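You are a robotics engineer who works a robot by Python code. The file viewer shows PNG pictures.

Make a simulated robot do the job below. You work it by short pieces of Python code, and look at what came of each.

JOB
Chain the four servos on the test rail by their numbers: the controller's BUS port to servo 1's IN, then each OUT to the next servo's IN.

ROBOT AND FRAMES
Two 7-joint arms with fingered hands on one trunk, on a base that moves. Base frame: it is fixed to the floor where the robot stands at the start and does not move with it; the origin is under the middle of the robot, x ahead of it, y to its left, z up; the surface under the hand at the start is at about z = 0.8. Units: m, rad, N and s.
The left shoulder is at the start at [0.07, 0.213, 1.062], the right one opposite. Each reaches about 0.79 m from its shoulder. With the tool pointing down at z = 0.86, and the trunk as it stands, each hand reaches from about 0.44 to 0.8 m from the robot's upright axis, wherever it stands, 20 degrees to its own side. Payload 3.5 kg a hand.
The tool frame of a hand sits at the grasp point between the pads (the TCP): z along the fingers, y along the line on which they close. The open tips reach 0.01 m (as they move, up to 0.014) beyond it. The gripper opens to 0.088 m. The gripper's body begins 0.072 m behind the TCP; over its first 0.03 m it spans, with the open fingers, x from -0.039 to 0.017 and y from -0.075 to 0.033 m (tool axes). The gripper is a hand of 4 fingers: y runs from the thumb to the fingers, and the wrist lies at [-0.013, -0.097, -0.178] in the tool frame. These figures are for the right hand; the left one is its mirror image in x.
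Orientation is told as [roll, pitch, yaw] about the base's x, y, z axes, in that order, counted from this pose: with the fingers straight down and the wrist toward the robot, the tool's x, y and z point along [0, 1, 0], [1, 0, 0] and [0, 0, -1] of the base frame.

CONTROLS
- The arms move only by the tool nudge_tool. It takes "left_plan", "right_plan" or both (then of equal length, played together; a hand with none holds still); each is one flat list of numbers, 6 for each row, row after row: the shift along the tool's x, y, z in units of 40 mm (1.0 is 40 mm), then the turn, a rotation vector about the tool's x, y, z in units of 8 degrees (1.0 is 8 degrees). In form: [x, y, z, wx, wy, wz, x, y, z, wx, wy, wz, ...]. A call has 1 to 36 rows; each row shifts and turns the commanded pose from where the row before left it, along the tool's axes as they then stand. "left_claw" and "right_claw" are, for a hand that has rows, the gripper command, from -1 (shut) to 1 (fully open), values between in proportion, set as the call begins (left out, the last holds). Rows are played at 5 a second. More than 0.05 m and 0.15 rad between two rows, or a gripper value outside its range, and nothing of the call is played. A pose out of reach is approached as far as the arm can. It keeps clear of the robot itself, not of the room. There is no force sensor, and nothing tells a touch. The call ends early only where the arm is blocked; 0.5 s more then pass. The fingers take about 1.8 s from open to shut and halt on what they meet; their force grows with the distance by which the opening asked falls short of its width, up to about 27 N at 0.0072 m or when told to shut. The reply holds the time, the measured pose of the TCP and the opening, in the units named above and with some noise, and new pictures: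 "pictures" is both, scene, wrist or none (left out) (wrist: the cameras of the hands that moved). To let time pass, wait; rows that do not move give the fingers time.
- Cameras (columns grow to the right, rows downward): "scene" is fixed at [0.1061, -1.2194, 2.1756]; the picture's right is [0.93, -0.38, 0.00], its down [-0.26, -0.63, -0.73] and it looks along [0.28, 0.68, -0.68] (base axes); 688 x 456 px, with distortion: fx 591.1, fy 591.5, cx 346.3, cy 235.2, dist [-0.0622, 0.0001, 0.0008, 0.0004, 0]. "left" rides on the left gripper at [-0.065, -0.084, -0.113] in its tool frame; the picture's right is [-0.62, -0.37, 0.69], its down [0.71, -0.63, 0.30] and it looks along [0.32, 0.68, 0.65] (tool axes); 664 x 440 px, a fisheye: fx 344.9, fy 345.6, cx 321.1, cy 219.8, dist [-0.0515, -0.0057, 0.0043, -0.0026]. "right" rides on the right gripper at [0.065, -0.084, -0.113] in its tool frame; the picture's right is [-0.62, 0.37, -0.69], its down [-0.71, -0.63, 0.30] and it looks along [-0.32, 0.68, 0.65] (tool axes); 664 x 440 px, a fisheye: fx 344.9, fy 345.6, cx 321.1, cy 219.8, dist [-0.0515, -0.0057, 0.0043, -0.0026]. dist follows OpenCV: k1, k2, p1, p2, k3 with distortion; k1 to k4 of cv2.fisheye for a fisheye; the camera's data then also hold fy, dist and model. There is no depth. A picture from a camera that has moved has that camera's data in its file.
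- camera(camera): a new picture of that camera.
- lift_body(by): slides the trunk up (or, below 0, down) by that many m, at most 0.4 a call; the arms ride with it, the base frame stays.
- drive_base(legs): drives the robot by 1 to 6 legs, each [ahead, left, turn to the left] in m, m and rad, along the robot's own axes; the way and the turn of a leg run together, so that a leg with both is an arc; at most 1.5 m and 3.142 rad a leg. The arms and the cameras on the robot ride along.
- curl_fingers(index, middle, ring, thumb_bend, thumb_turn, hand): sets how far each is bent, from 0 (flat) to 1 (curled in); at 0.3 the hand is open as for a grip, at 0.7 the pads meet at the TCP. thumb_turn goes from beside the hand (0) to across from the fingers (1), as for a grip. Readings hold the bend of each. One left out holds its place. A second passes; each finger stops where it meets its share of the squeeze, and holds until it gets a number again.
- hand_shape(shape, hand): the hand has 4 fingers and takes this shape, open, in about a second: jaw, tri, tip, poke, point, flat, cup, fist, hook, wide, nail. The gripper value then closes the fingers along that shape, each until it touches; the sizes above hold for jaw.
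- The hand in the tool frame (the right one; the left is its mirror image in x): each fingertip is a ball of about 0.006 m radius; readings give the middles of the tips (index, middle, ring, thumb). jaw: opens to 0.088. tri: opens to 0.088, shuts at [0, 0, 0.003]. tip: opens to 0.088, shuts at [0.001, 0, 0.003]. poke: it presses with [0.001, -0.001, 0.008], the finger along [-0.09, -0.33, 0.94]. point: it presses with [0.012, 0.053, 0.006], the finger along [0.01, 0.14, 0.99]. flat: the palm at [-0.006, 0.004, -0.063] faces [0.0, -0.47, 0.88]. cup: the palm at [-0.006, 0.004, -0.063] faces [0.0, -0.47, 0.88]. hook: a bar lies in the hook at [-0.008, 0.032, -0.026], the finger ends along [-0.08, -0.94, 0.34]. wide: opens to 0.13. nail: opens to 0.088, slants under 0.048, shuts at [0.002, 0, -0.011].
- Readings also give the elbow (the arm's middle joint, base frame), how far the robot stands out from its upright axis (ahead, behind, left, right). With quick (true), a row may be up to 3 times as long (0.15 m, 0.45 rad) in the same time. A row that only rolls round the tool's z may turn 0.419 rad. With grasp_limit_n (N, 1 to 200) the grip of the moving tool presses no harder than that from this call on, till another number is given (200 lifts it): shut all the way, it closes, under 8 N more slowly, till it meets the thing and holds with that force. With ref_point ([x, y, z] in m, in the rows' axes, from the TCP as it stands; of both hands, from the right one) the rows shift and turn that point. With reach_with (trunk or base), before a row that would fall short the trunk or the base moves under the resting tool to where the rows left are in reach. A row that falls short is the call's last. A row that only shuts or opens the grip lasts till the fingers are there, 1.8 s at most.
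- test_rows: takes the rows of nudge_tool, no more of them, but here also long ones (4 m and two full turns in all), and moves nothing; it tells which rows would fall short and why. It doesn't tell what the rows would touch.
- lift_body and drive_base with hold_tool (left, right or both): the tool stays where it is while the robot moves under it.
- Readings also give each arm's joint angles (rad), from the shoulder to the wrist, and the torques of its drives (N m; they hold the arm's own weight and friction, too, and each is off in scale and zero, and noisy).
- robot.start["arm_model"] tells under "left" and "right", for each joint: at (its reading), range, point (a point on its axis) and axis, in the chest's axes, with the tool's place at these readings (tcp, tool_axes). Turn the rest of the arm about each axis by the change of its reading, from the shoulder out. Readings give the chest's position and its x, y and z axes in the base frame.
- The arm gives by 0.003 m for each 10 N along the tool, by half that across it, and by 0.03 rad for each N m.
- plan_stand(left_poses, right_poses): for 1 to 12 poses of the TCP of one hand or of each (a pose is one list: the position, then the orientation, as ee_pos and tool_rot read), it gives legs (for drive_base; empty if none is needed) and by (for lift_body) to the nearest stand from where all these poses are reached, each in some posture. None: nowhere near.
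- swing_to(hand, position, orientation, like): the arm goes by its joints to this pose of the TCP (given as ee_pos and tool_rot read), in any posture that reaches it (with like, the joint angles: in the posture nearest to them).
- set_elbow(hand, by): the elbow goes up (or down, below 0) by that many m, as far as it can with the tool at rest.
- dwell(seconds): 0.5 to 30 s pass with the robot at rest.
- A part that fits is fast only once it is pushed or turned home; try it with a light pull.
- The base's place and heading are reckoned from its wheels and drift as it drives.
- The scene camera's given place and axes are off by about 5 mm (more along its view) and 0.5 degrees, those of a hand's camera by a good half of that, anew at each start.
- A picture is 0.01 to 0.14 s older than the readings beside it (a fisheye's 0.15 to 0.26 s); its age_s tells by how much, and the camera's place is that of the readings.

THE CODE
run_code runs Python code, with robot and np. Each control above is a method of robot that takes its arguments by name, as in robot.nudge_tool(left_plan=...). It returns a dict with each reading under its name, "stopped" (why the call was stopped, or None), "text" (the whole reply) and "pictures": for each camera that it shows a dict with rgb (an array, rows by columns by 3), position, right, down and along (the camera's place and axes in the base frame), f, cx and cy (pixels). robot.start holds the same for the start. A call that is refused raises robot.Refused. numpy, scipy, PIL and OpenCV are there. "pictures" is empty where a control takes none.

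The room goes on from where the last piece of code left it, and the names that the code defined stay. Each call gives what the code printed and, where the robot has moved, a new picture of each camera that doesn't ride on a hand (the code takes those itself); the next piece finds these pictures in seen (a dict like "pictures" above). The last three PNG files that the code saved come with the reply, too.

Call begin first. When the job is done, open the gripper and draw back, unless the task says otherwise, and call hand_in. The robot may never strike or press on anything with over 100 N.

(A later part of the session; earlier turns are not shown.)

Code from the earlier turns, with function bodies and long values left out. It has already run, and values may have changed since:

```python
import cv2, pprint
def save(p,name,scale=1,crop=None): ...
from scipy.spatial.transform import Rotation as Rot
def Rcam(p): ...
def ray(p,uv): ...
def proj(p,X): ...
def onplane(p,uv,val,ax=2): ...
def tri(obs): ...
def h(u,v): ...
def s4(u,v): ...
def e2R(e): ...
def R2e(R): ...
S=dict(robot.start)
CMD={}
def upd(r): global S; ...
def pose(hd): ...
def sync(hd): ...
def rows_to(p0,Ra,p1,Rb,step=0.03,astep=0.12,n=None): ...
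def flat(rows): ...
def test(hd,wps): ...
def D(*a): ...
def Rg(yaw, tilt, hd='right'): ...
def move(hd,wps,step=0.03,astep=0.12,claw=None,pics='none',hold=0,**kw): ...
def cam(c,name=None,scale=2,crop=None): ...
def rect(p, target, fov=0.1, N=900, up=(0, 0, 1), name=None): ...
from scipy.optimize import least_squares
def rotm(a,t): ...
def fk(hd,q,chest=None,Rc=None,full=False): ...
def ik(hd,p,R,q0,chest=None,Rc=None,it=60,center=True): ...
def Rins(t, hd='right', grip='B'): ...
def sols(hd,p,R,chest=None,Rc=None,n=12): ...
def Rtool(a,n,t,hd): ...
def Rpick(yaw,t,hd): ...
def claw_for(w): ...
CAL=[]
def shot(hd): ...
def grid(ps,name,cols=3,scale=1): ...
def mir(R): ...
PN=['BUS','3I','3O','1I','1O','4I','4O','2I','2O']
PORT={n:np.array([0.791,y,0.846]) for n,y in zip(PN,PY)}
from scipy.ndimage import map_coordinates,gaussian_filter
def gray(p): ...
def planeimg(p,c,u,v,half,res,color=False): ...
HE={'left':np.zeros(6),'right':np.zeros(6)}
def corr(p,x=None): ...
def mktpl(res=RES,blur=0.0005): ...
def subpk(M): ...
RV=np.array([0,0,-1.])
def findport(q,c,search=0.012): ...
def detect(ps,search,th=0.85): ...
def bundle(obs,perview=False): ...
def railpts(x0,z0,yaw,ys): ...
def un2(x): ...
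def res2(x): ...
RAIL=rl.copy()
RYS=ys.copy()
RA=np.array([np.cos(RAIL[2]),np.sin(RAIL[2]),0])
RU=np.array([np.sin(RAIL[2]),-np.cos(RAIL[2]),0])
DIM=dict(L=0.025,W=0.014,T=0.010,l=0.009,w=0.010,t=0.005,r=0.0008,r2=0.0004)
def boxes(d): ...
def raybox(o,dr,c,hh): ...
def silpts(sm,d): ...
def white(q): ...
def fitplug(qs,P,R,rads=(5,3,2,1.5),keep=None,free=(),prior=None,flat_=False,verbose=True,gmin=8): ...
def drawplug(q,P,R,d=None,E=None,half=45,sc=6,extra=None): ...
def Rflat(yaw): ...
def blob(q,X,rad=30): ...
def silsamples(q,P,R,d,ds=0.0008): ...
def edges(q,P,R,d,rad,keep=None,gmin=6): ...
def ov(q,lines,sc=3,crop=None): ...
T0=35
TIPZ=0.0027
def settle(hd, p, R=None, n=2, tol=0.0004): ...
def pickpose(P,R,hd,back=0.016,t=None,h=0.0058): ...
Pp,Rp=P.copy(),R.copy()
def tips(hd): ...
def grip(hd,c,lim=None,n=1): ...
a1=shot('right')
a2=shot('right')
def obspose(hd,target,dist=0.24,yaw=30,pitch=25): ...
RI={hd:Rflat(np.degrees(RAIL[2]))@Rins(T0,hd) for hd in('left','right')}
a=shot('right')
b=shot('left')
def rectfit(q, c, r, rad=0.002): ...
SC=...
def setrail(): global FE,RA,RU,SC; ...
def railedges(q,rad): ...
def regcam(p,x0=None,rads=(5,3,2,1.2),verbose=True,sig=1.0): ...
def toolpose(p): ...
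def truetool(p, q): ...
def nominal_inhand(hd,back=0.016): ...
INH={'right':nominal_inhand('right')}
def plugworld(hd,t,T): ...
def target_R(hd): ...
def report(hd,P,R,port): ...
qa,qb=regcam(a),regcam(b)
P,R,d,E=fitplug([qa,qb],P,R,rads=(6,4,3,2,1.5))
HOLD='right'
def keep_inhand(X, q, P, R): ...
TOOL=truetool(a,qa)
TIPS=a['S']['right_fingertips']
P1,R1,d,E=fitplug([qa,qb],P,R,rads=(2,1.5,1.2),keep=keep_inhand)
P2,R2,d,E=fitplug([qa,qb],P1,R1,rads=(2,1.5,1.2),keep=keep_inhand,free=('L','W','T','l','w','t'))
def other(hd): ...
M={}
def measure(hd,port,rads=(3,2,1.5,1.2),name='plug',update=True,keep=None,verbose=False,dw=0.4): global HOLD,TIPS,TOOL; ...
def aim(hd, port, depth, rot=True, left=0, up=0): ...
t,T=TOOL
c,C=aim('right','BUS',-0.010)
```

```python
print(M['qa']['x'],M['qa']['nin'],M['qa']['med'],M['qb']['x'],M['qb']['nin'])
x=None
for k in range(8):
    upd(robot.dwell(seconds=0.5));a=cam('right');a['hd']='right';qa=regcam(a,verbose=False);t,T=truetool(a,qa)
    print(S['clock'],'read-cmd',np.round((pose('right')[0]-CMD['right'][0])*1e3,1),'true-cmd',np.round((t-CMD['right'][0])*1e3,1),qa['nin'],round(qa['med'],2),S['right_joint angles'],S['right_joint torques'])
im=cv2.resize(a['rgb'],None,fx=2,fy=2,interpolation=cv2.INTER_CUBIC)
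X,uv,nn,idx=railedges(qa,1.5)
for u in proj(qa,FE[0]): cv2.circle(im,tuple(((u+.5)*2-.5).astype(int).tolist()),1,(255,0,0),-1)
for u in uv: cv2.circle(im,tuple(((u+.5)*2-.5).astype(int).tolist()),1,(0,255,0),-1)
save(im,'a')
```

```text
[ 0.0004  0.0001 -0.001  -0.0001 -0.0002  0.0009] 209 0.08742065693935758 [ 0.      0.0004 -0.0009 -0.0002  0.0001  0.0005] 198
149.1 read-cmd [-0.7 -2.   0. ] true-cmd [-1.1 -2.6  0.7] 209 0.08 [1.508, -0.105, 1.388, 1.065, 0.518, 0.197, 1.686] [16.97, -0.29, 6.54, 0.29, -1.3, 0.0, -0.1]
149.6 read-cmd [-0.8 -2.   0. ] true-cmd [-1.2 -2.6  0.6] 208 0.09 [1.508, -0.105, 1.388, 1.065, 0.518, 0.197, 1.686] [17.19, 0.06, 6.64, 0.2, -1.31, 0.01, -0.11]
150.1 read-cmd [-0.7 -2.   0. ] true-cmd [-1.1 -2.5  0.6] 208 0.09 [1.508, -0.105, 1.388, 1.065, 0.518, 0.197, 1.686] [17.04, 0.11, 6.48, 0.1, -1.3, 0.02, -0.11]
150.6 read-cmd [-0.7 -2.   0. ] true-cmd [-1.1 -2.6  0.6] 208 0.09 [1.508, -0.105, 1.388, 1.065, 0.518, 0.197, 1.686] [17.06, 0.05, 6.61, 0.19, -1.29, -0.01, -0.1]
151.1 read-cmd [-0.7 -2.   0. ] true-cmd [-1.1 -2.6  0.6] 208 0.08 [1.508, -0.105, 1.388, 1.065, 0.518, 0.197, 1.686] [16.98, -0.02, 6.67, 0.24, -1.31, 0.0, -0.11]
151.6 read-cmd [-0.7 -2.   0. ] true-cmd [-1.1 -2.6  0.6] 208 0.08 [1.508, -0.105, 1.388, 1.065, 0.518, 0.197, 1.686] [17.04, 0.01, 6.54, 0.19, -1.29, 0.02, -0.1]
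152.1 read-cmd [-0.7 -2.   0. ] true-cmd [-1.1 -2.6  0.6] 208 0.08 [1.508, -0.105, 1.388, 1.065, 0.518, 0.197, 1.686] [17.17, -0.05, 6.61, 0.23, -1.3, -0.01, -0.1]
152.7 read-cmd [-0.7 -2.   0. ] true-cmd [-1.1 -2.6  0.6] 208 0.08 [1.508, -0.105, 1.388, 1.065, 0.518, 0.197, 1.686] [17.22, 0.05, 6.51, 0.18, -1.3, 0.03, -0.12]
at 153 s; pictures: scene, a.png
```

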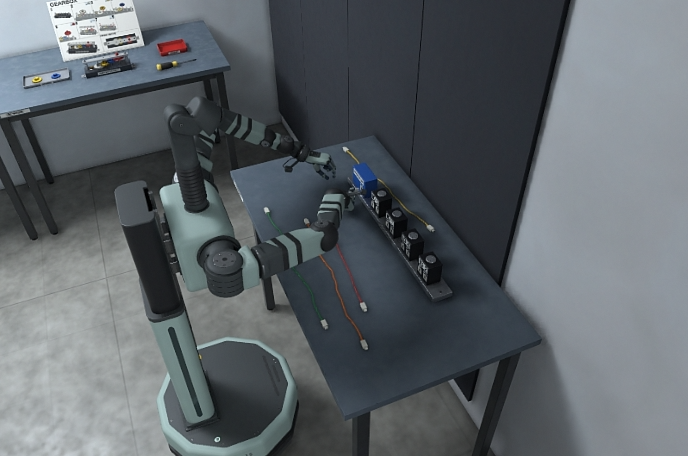

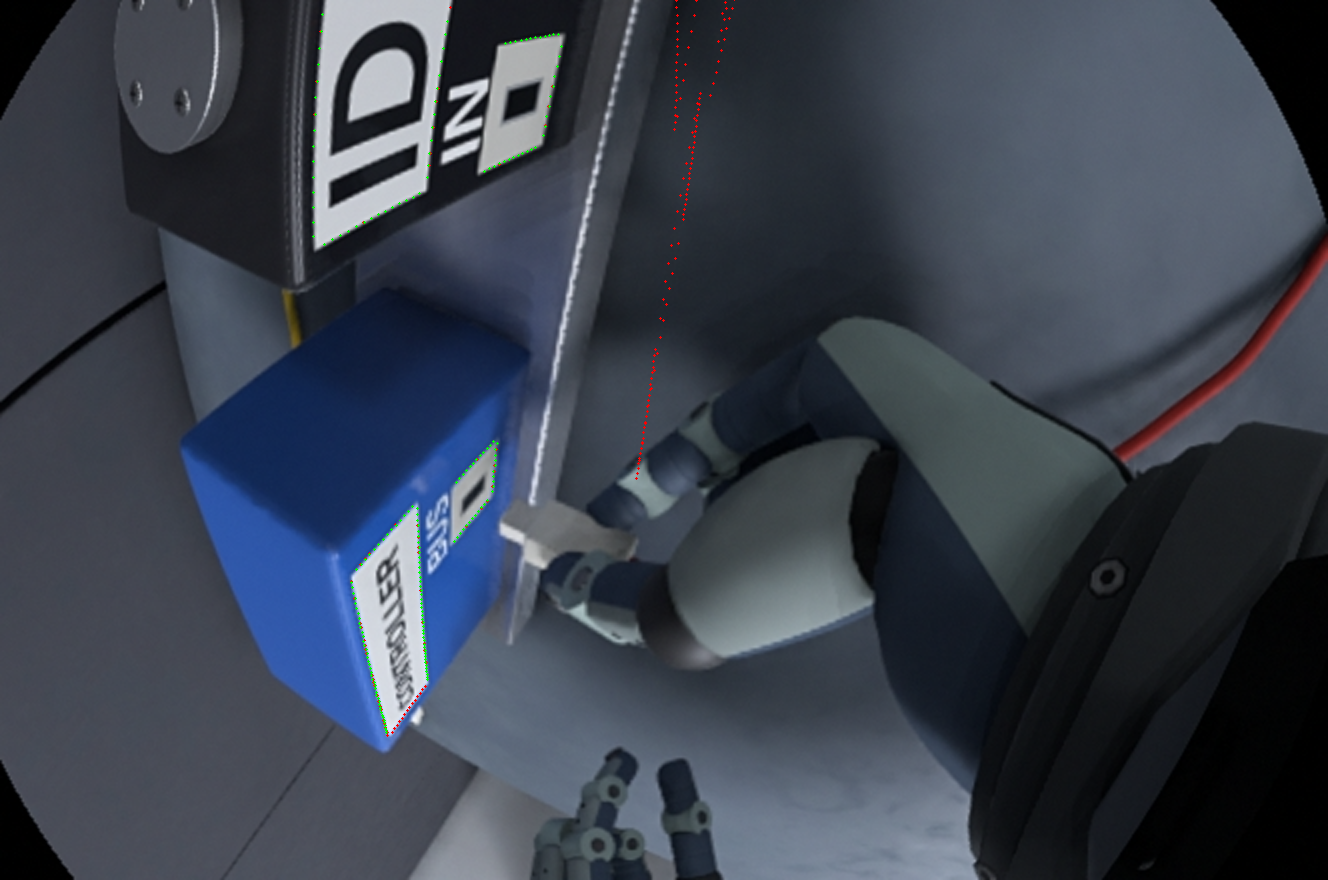

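```python
aold=M['a']
measure('right','BUS',rads=(6,4,3,2,1.5,1.2),verbose=True)
print(INH['right'][0],S['right_fingertips'],S['right_opening'])
cr=lambda p:cv2.resize(p['rgb'][225:325,235:335],None,fx=6,fy=6,interpolation=cv2.INTER_CUBIC)
grid([cr(a1),cr(a2),cr(aold),cr(M['a'])],'cmp',2)
```

```text
right reg n 209 208 med 0.08 dx mm [ 0.3  0.1 -0.9] mrad [ 0.  -0.1  1.7] rects [0, 1, 9, 13]
left reg n 209 198 med 0.04 dx mm [ 0.   0.4 -0.8] mrad [-0.2  0.1  0.4] rects [0, 1, 2, 9, 13]
n [51, 61] med res 0.18
n [51, 61] shift in hand mm [ 0.6  2.3 -1.2] deg [-2.  -0.8  2.6] true-read mm [-0.4 -0.6  0.6] read-cmd [-0.7 -2.   0. ]
nose vs slot: depth -10.22 left -0.13 up 1.24 mm | roll -0.8 pitch -1.5 yaw 2.3 deg
[0.01   0.0003 0.0156] [[0.0003, 0.0115, 0.0032], [-0.0073, -0.001, -0.0502], [-0.0211, -0.0035, -0.0545], [0.0015, -0.0098, 0.002]] 0.0096
at 153 s; pictures: scene, plug.png, cmp.png
```

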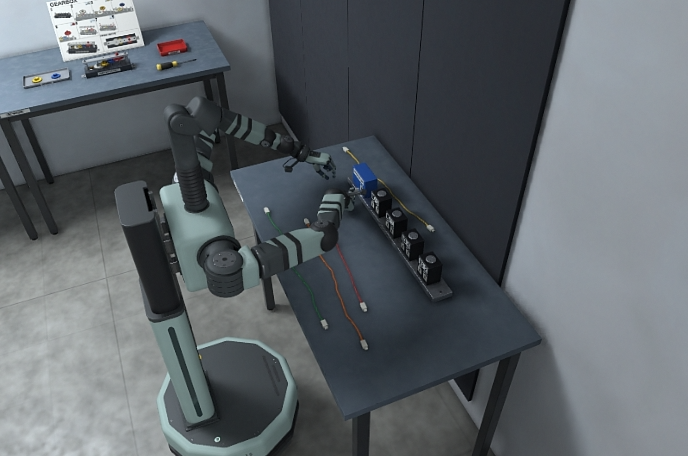

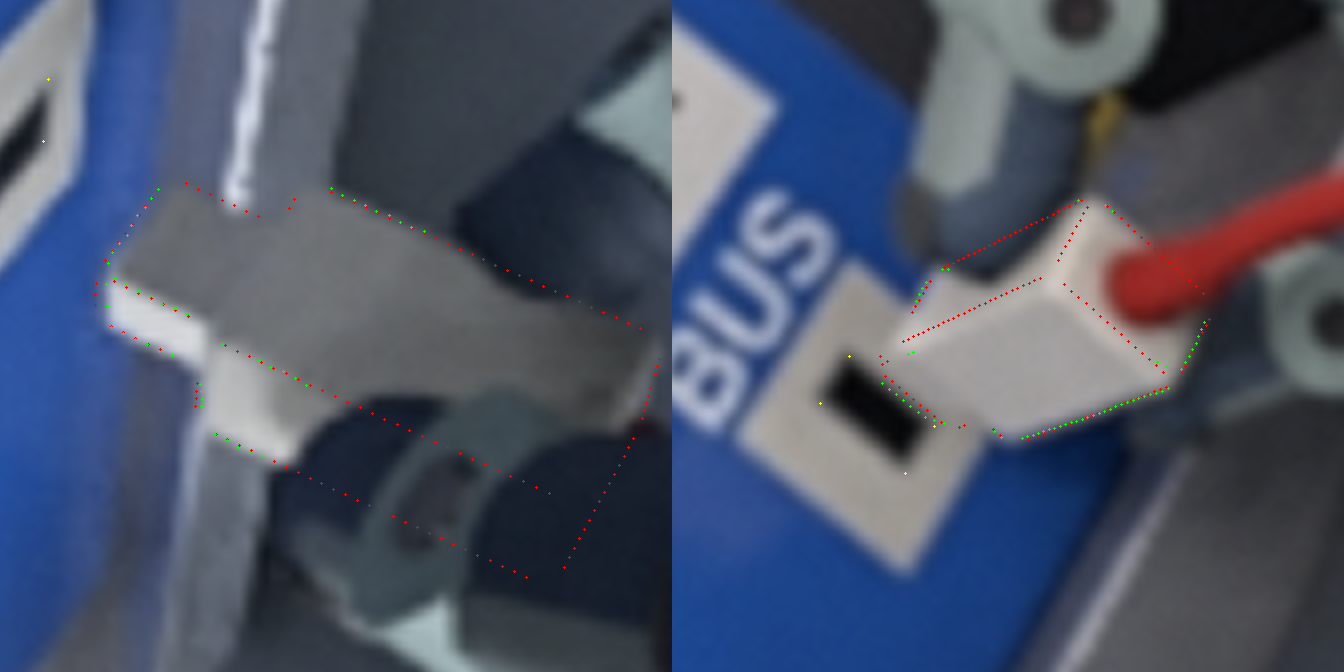

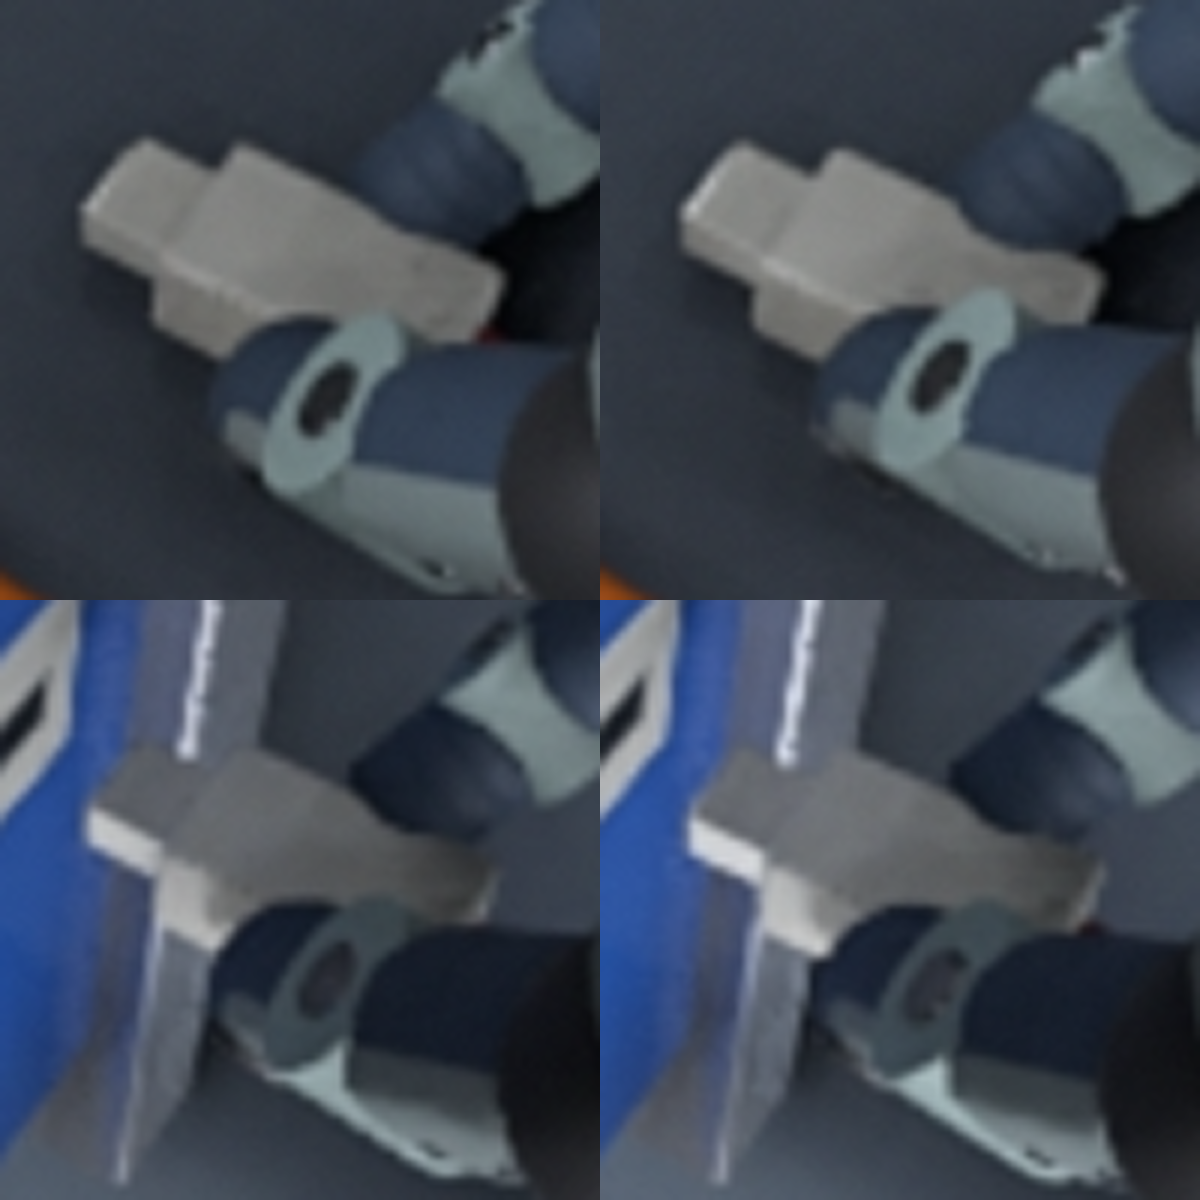

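```python
grip('right',-1,14,3)
prev=M['a'];prevb=M['b']
measure('right','BUS',rads=(4,3,2,1.5,1.2),name=None);x1=M['a'];y1=M['b']
upd(robot.dwell(seconds=2))
measure('right','BUS',rads=(3,2,1.5,1.2))
print(INH['right'][0],S['right_fingertips'],S['right_opening'])
crb=lambda p:cv2.resize(p['rgb'][70:170,345:445],None,fx=6,fy=6,interpolation=cv2.INTER_CUBIC)
grid([cr(prev),cr(x1),cr(M['a']),crb(b),crb(y1),crb(M['b'])],'cmp',3,0.9)
```

```text
open 0.0081 [-0.0003, 0.011, 0.0049] [0.0003, -0.011, 0.0018] [0.7536 0.3165 0.8462]
n [52, 66] shift in hand mm [-0.1  0.6 -0.1] deg [0.9 1.7 0.7] true-read mm [-0.4 -0.6  0.6] read-cmd [-0.7 -2.   0. ]
nose vs slot: depth -10.27 left 0.59 up 0.95 mm | roll 0.1 pitch 0.2 yaw 2.9 deg
n [44, 58] shift in hand mm [-0.1  0.2  0.4] deg [-1.3 -0.7 -0.2] true-read mm [-0.4 -0.6  0.6] read-cmd [-0.7 -2.   0. ]
nose vs slot: depth -10.39 left 0.77 up 1.45 mm | roll -1.2 pitch -0.4 yaw 2.7 deg
[ 0.0094 -0.0002  0.0162] [[-0.0003, 0.011, 0.0049], [-0.0066, -0.0023, -0.0503], [-0.0211, -0.0035, -0.0545], [-0.0004, -0.0105, 0.0028]] 0.0079
at 157 s; pictures: scene, plug.png, cmp.png
```

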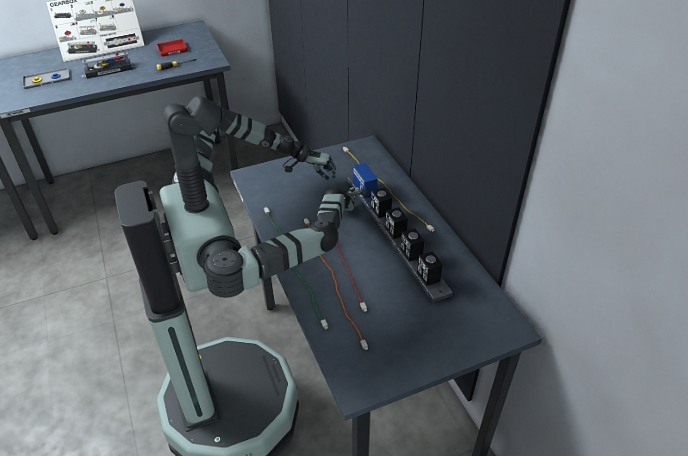

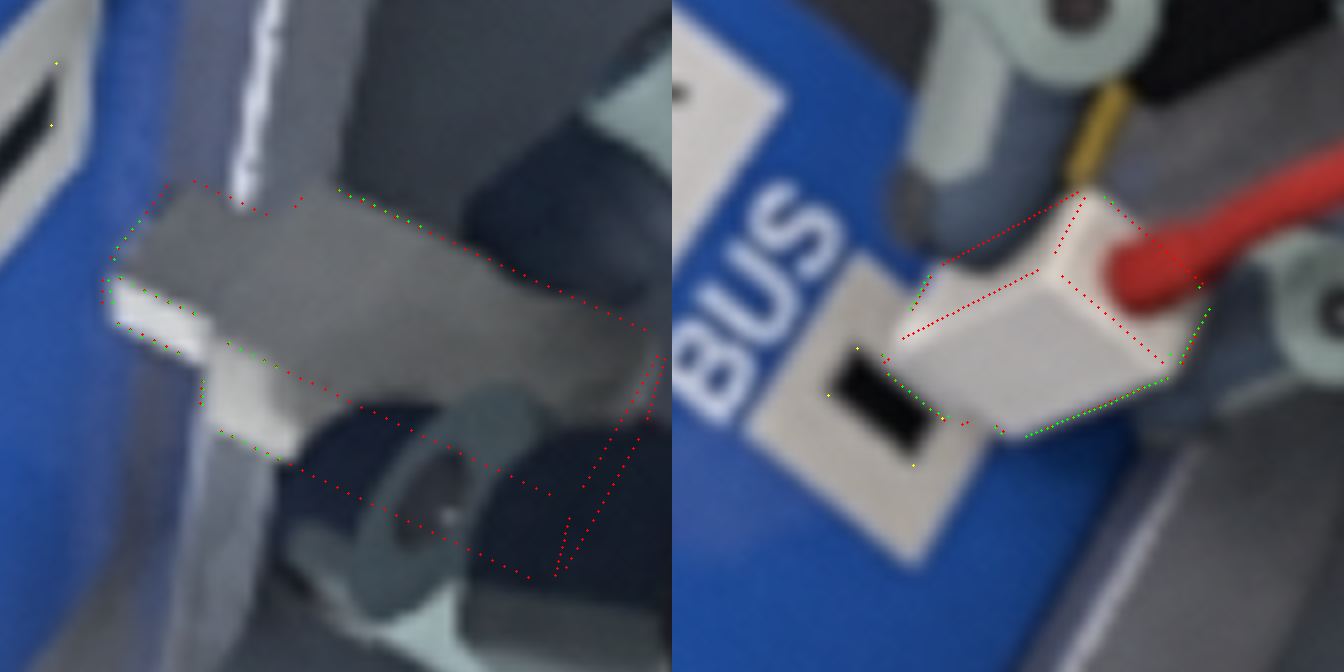

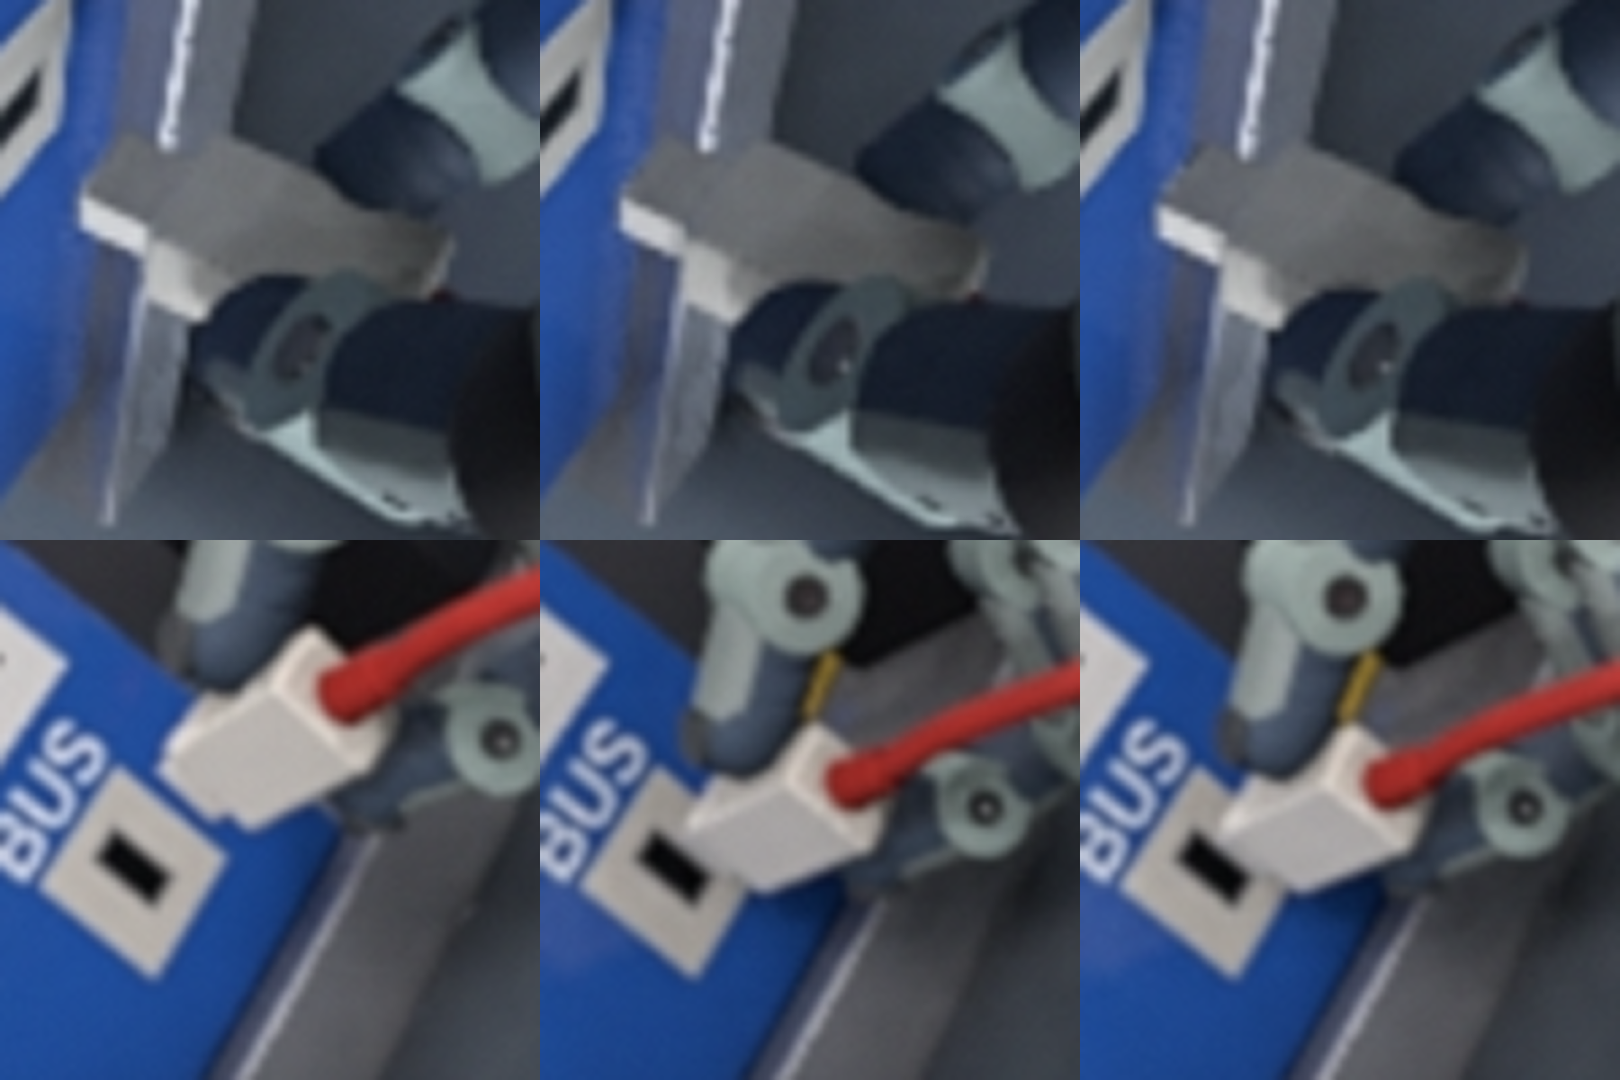

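```python
def wire(q,P,R,half=30,sc=14,lo=None,hi=None,draw=True,c=None):
    c=proj(q,P-0.008*R[:,0]) if c is None else c;x0,y0=int(c[0])-half,int(c[1])-half
    A=np.array([[sc,0,-x0*sc],[0,sc,-y0*sc]],float)
    im=cv2.warpAffine(q['rgb'],A,(2*half*sc,2*half*sc),flags=cv2.INTER_CUBIC).astype(float)
    if lo is not None: im=(im-lo)/(hi-lo)*255
    im=np.clip(im,0,255).astype(np.uint8)
    if draw:
        for uv in proj(q,silpts(silsamples(q,P,R,DIM),DIM)@R.T+P): cv2.circle(im,tuple(np.round((uv-[x0,y0])*sc).astype(int).tolist()),2,(255,0,0),-1)
    return im
grid([wire(qb,P2,R2,28,13,120,240),wire(M['qb'],M['P'],M['R'],28,13,120,240),wire(corr(a1),Pp,Rp,40,9,30,170,False)[:728,:728] if False else cv2.resize(wire(corr(a1),Pp,Rp,40,9,30,170,False),(728,728)),cv2.resize(wire(M['qa'],M['P'],M['R'],40,9,50,170),(728,728))],'cmp',2)
for q,P_,R_ in((qb,P2,R2),(M['qb'],M['P'],M['R']),(M['qa'],M['P'],M['R'])):
    v=q['position']-P_;print(R_.T@v/np.linalg.norm(v),np.linalg.norm(v))
```

```text
[-0.7982  0.1687 -0.5783] 0.21335990335479849
[-0.8037  0.29   -0.5195] 0.23807953117020741
[-0.2588  0.5671  0.7819] 0.1674734413716248
at 157 s; pictures: cmp.png
```

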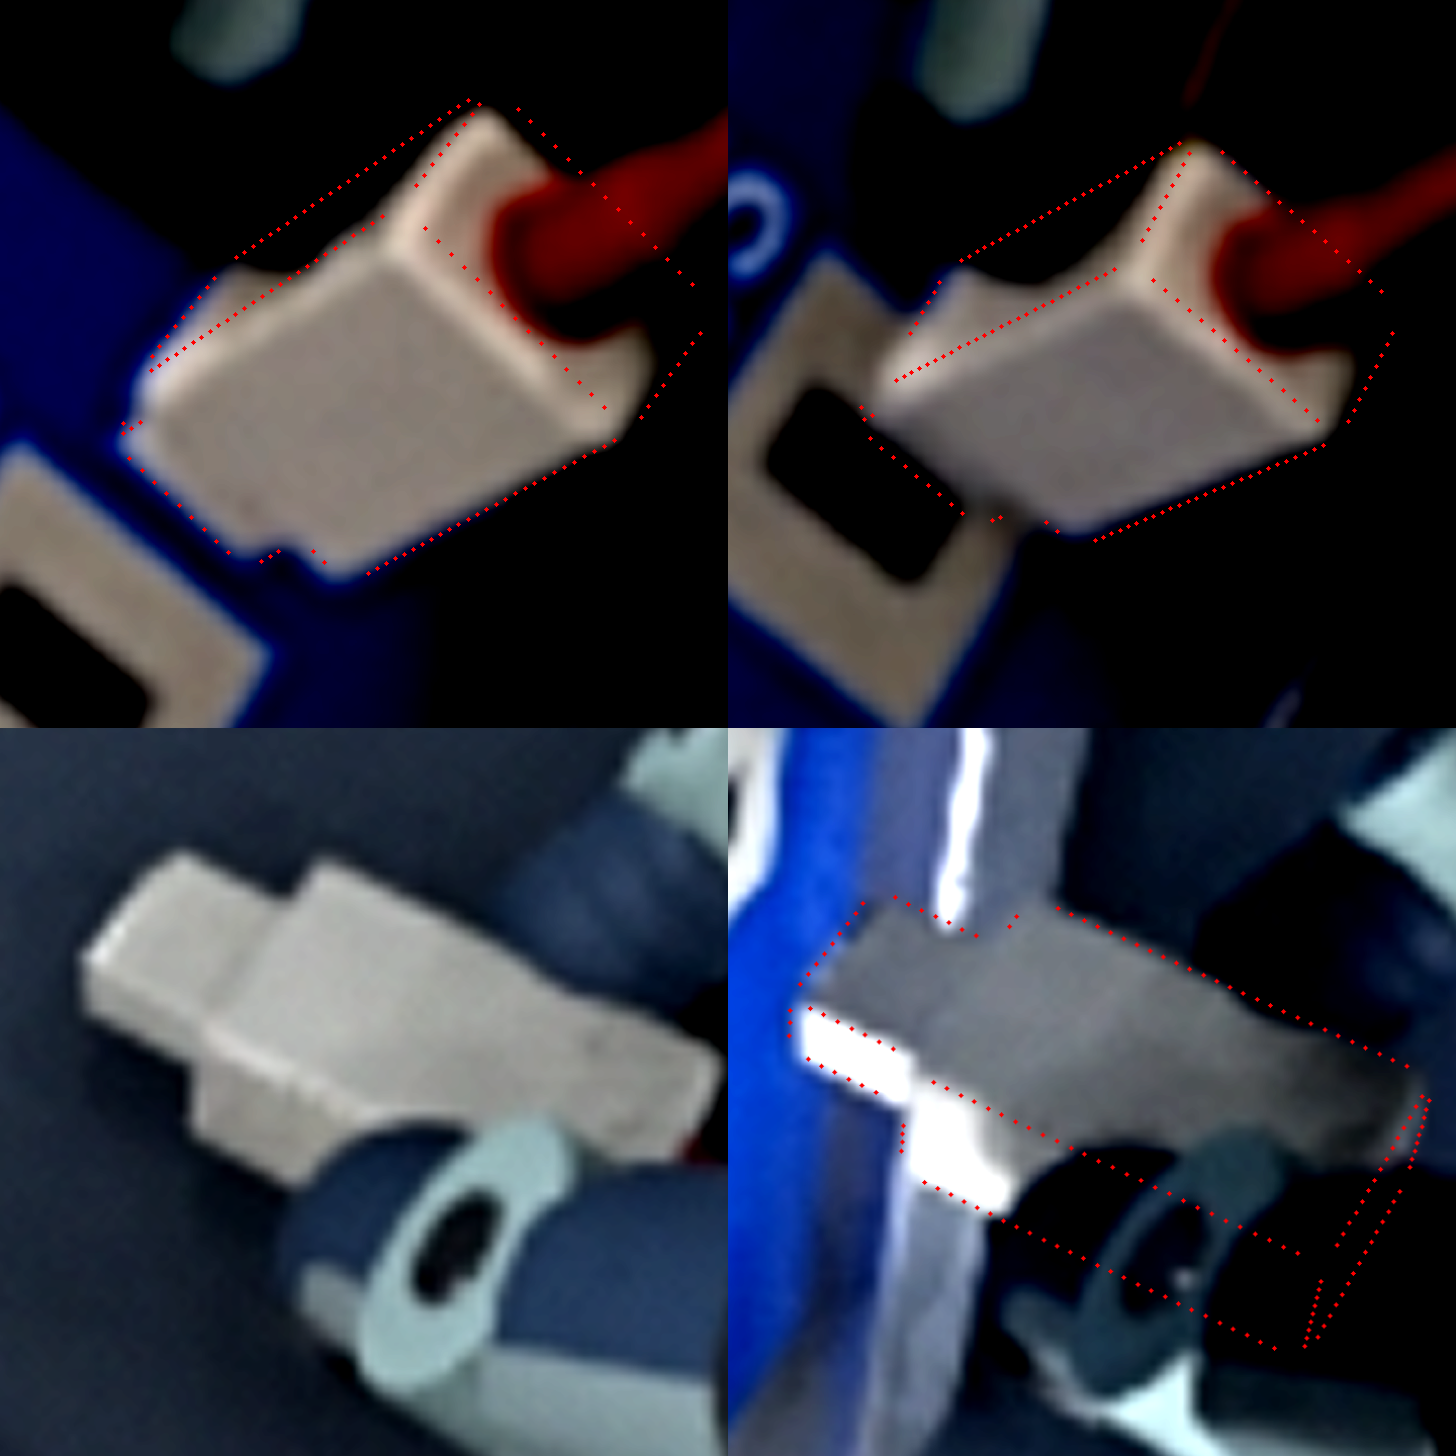

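```python
c,C=aim('right','BUS',-0.004)
move('right',[(c,C)],step=0.002,astep=0.015,hold=2)
measure('right','BUS')
```

```text
right at [0.7598 0.3183 0.8451] err mm [-0.5 -0.7  0.3] rot err deg [-0.24 -0.08  0.11] open 0.0079
n [44, 50] shift in hand mm [ 0.7 -2.2  0.3] deg [ 0.3 -0.1  0.4] true-read mm [-1.1  0.1 -0.2] read-cmd [-0.4 -0.7  0.5]
nose vs slot: depth -3.72 left -0.23 up 0.08 mm | roll 0.1 pitch -0.2 yaw 0.3 deg
at 159 s; pictures: scene, plug.png
```

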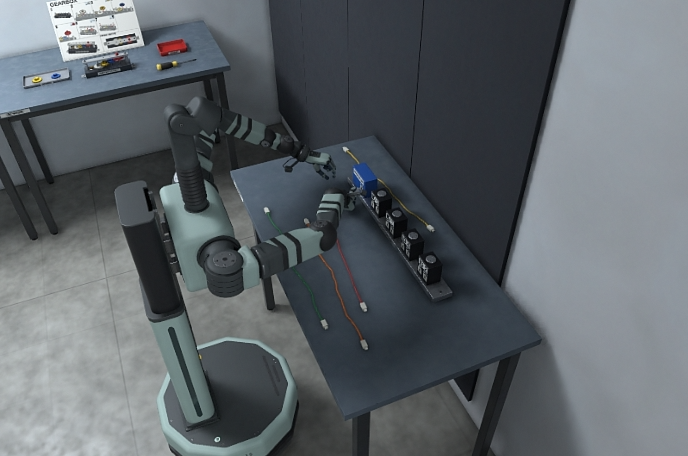

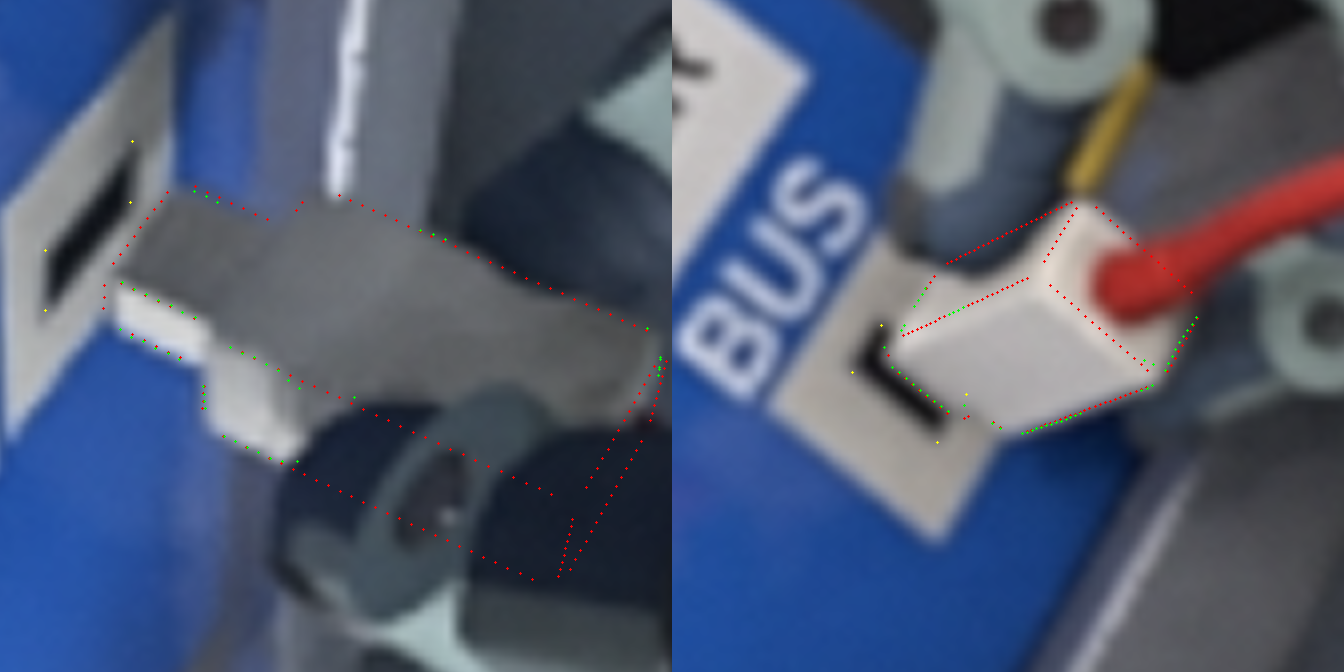

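```python
print(INH['right'][0],S['right_fingertips'],S['right_opening'])
cr2=lambda p:cv2.resize(p['rgb'][150:350,235:475],None,fx=3,fy=3,interpolation=cv2.INTER_CUBIC)
A_=cr2(x1).copy();B_=cr2(M['a']);mix=np.dstack([A_.mean(2),B_.mean(2),B_.mean(2)]).astype(np.uint8)
A2=cr2(a2);mix2=np.dstack([A2.mean(2),B_.mean(2),B_.mean(2)]).astype(np.uint8)
grid([A_,B_,np.clip(mix*1.6,0,255).astype(np.uint8),np.clip(mix2*1.6,0,255).astype(np.uint8)],'cmp',2)
for x0 in ([0,0,0.003,0,0,0],[0,0,-0.003,0,0,0]): regcam(M['a'],x0=np.array(x0))
```

```text
[ 0.0113 -0.0003  0.0149] [[-0.0003, 0.011, 0.0049], [-0.0066, -0.0023, -0.0503], [-0.0211, -0.0035, -0.0545], [-0.0004, -0.0105, 0.0028]] 0.0079
right reg n 204 203 med 0.1 dx mm [1.1 0.5 0. ] mrad [ 0.4 -0.4  0.3] rects [0, 1, 9, 13]
right reg n 204 203 med 0.1 dx mm [1.1 0.5 0. ] mrad [ 0.4 -0.4  0.3] rects [0, 1, 9, 13]
at 159 s; pictures: cmp.png
```

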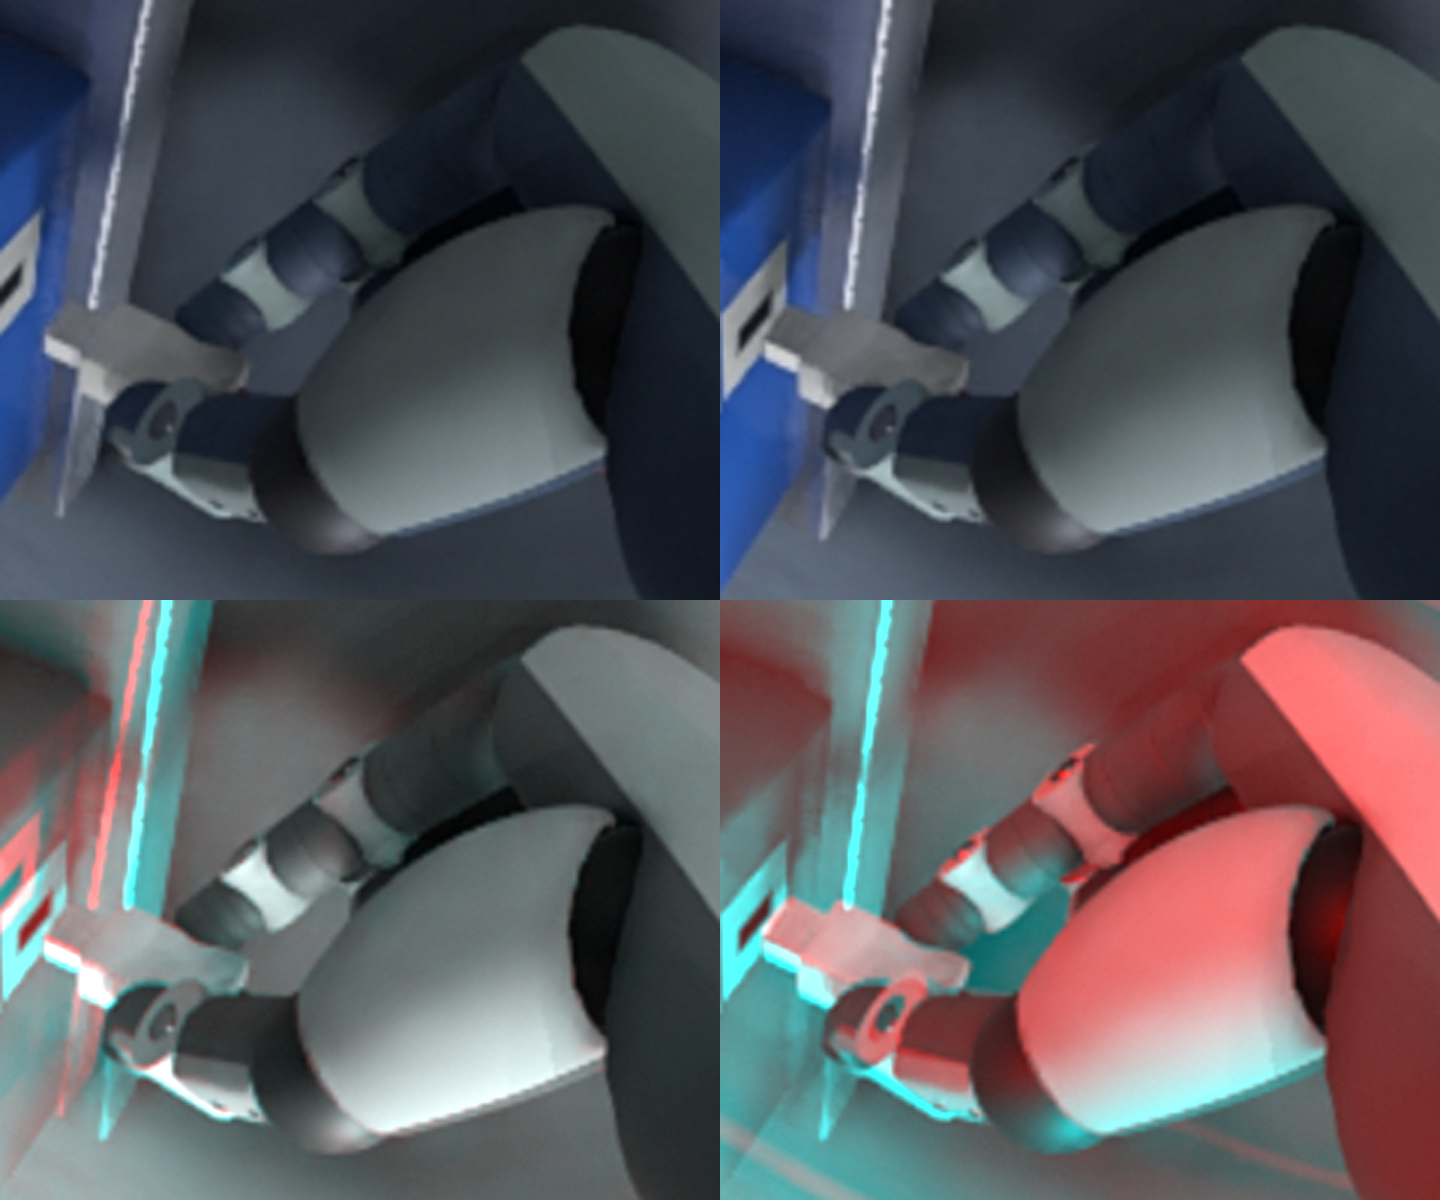

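```python
for p in CAL[:8]+[a1,a2,aold,x1,M['a']]:
    t,T=toolpose(p);print(T.T@(p['position']-t),np.round(Rot.from_matrix(T.T@Rcam(p)).as_rotvec(),4))
```

```text
[ 0.0654 -0.0835 -0.1145] [-0.7842  0.7626  2.2413]
[ 0.0652 -0.0856 -0.1131] [-0.7835  0.7643  2.243 ]
[ 0.0651 -0.0835 -0.115 ] [-0.7844  0.7625  2.241 ]
[ 0.0661 -0.0827 -0.1128] [-0.7838  0.7624  2.2432]
[ 0.0672 -0.0856 -0.1145] [-0.7867  0.7634  2.242 ]
[ 0.0642 -0.0844 -0.1126] [-0.7838  0.7631  2.2404]
[ 0.066  -0.0856 -0.1139] [-0.7853  0.7594  2.2399]
[ 0.066  -0.0834 -0.1146] [-0.7893  0.7608  2.242 ]
[ 0.0653 -0.0819 -0.1139] [-0.7825  0.7624  2.2423]
[ 0.0668 -0.0833 -0.1137] [-0.7812  0.7638  2.2404]
[ 0.0647 -0.084  -0.1119] [-0.7885  0.7603  2.2401]
[ 0.0648 -0.0841 -0.112 ] [-0.7889  0.7601  2.24  ]
[ 0.0664 -0.0844 -0.1134] [-0.7849  0.7645  2.242 ]
at 159 s; pictures: none, as the robot has not moved
```

```python
CT={}
for hd in('left','right'):
    L=[];Q=[]
    for p in CAL:
        if p['hd']==hd:
            t,T=toolpose(p);q=corr(p);L.append(T.T@(q['position']-t));Q.append(T.T@Rcam(q))
    CT[hd]=(np.mean(L,0),Rot.from_matrix(np.array(Q)).mean().as_matrix())
def truetool(p,q):
    c,C=CT[p['hd']];T=Rcam(q)@C.T;return q['position']-T@c,T
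t,T=truetool(M['a'],M['qa']);INH['right']=(T.T@(M['P']-t),T.T@M['R']);M['t'],M['T']=t,T
print(INH['right'][0],(t-CMD['right'][0])*1e3)
c,C=aim('right','BUS',0.002,rot=False)
move('right',[(c,C)],step=0.0015,hold=2)
measure('right','BUS',rads=(2,1.5,1.2))
```

```text
[ 0.0101 -0.0002  0.0145] [-0.3681 -1.0078  0.5751]
right at [0.765  0.318  0.8458] err mm [-1.1 -1.3  1.1] rot err deg [-0.25 -0.05  0.22] open 0.0083
n [37, 49] shift in hand mm [-0.9 -0.2  0.5] deg [ 0.7 -2.3 -3.8] true-read mm [-0.5  0.3 -0.7] read-cmd [-0.9 -1.5  1.2]
nose vs slot: depth 0.10 left -0.83 up 0.77 mm | roll 0.7 pitch -2.5 yaw -3.5 deg
at 161 s; pictures: scene, plug.png
```

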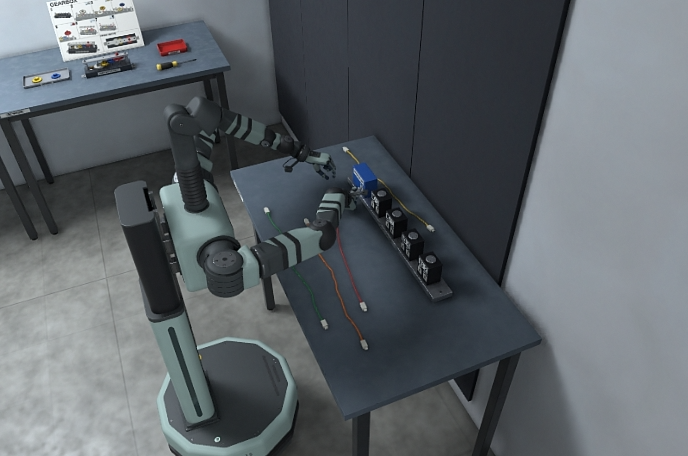

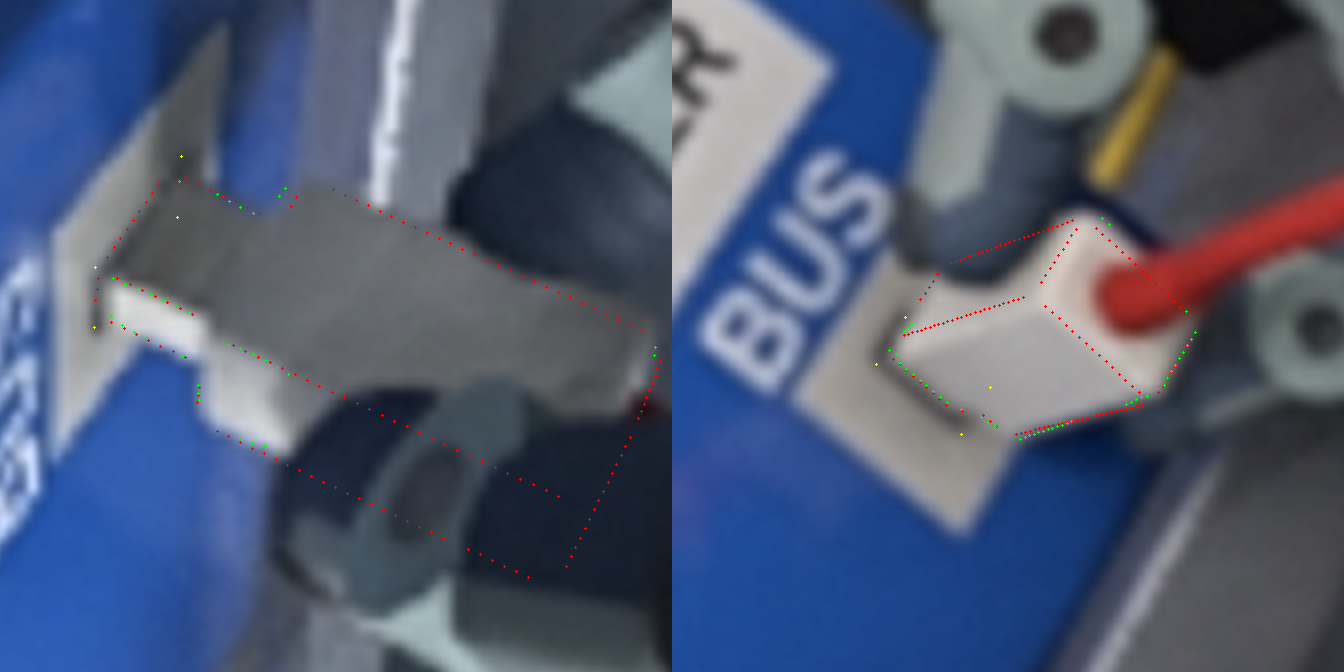

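```python
def shift(hd,depth=0,left=0,up=0,step=0.0015,hold=2,**kw):
    c,C=CMD[hd];return move(hd,[(c+(depth*RA-left*RU+np.array([0,0,up]))*1e-3,C)],step=step,hold=hold,**kw)
shift('right',-3.5)
measure('right','BUS',rads=(2,1.5,1.2))
```

```text
right at [0.7609 0.318  0.8445] err mm [-1.7 -1.3 -0.2] rot err deg [-0.18 -0.07  0.11] open 0.0084
n [48, 56] shift in hand mm [0.6 0.1 0. ] deg [-1.1 -0.7  2.7] true-read mm [ 1.2 -0.1  0.5] read-cmd [-1.8 -1.2 -0.2]
nose vs slot: depth -2.07 left -0.49 up 0.76 mm | roll -0.3 pitch -3.2 yaw -0.7 deg
at 162 s; pictures: scene, plug.png
```

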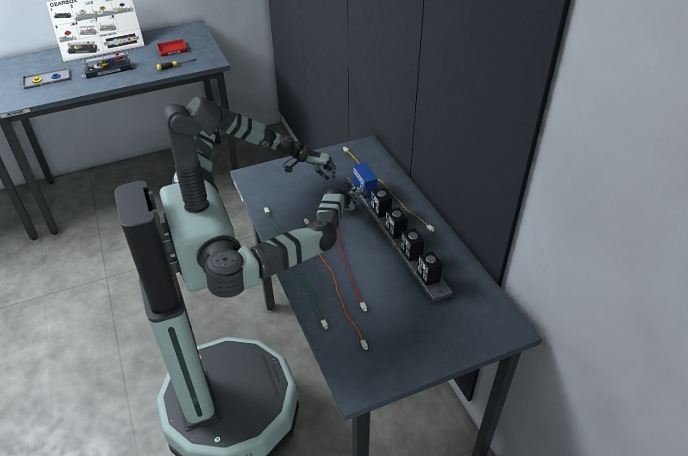

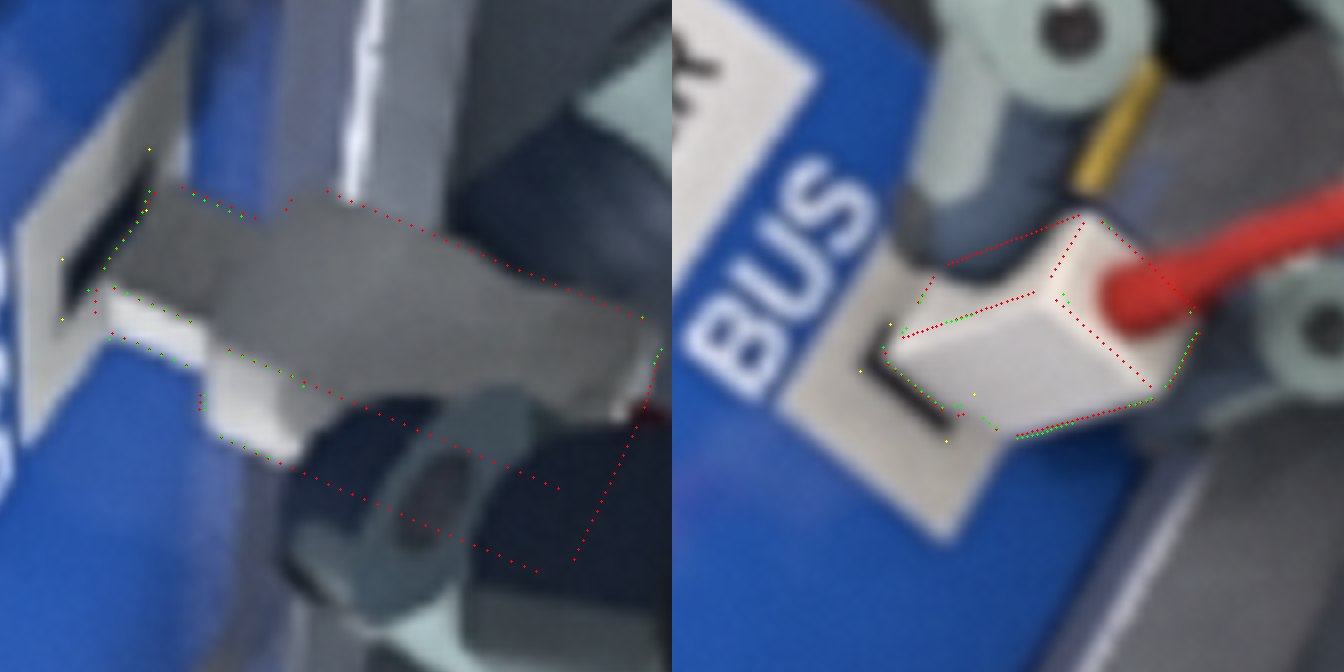

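```python
c,C=aim('right','BUS',-0.001)
move('right',[(c,C)],step=0.001,astep=0.015,hold=2)
measure('right','BUS',rads=(2,1.5,1.2))
```

```text
right at [0.7631 0.3187 0.8464] err mm [-0.6 -0.7  1.1] rot err deg [0.13 0.01 0.02] open 0.0076
n [40, 68] shift in hand mm [ 0.1 -0.4 -0.6] deg [ 0.9  3.5 -3.9] true-read mm [-0.3  0.  -0.7] read-cmd [-0.6 -0.7  1.2]
nose vs slot: depth -1.17 left -0.40 up -0.93 mm | roll 1.2 pitch 3.6 yaw -4.0 deg
at 164 s; pictures: scene, plug.png
```

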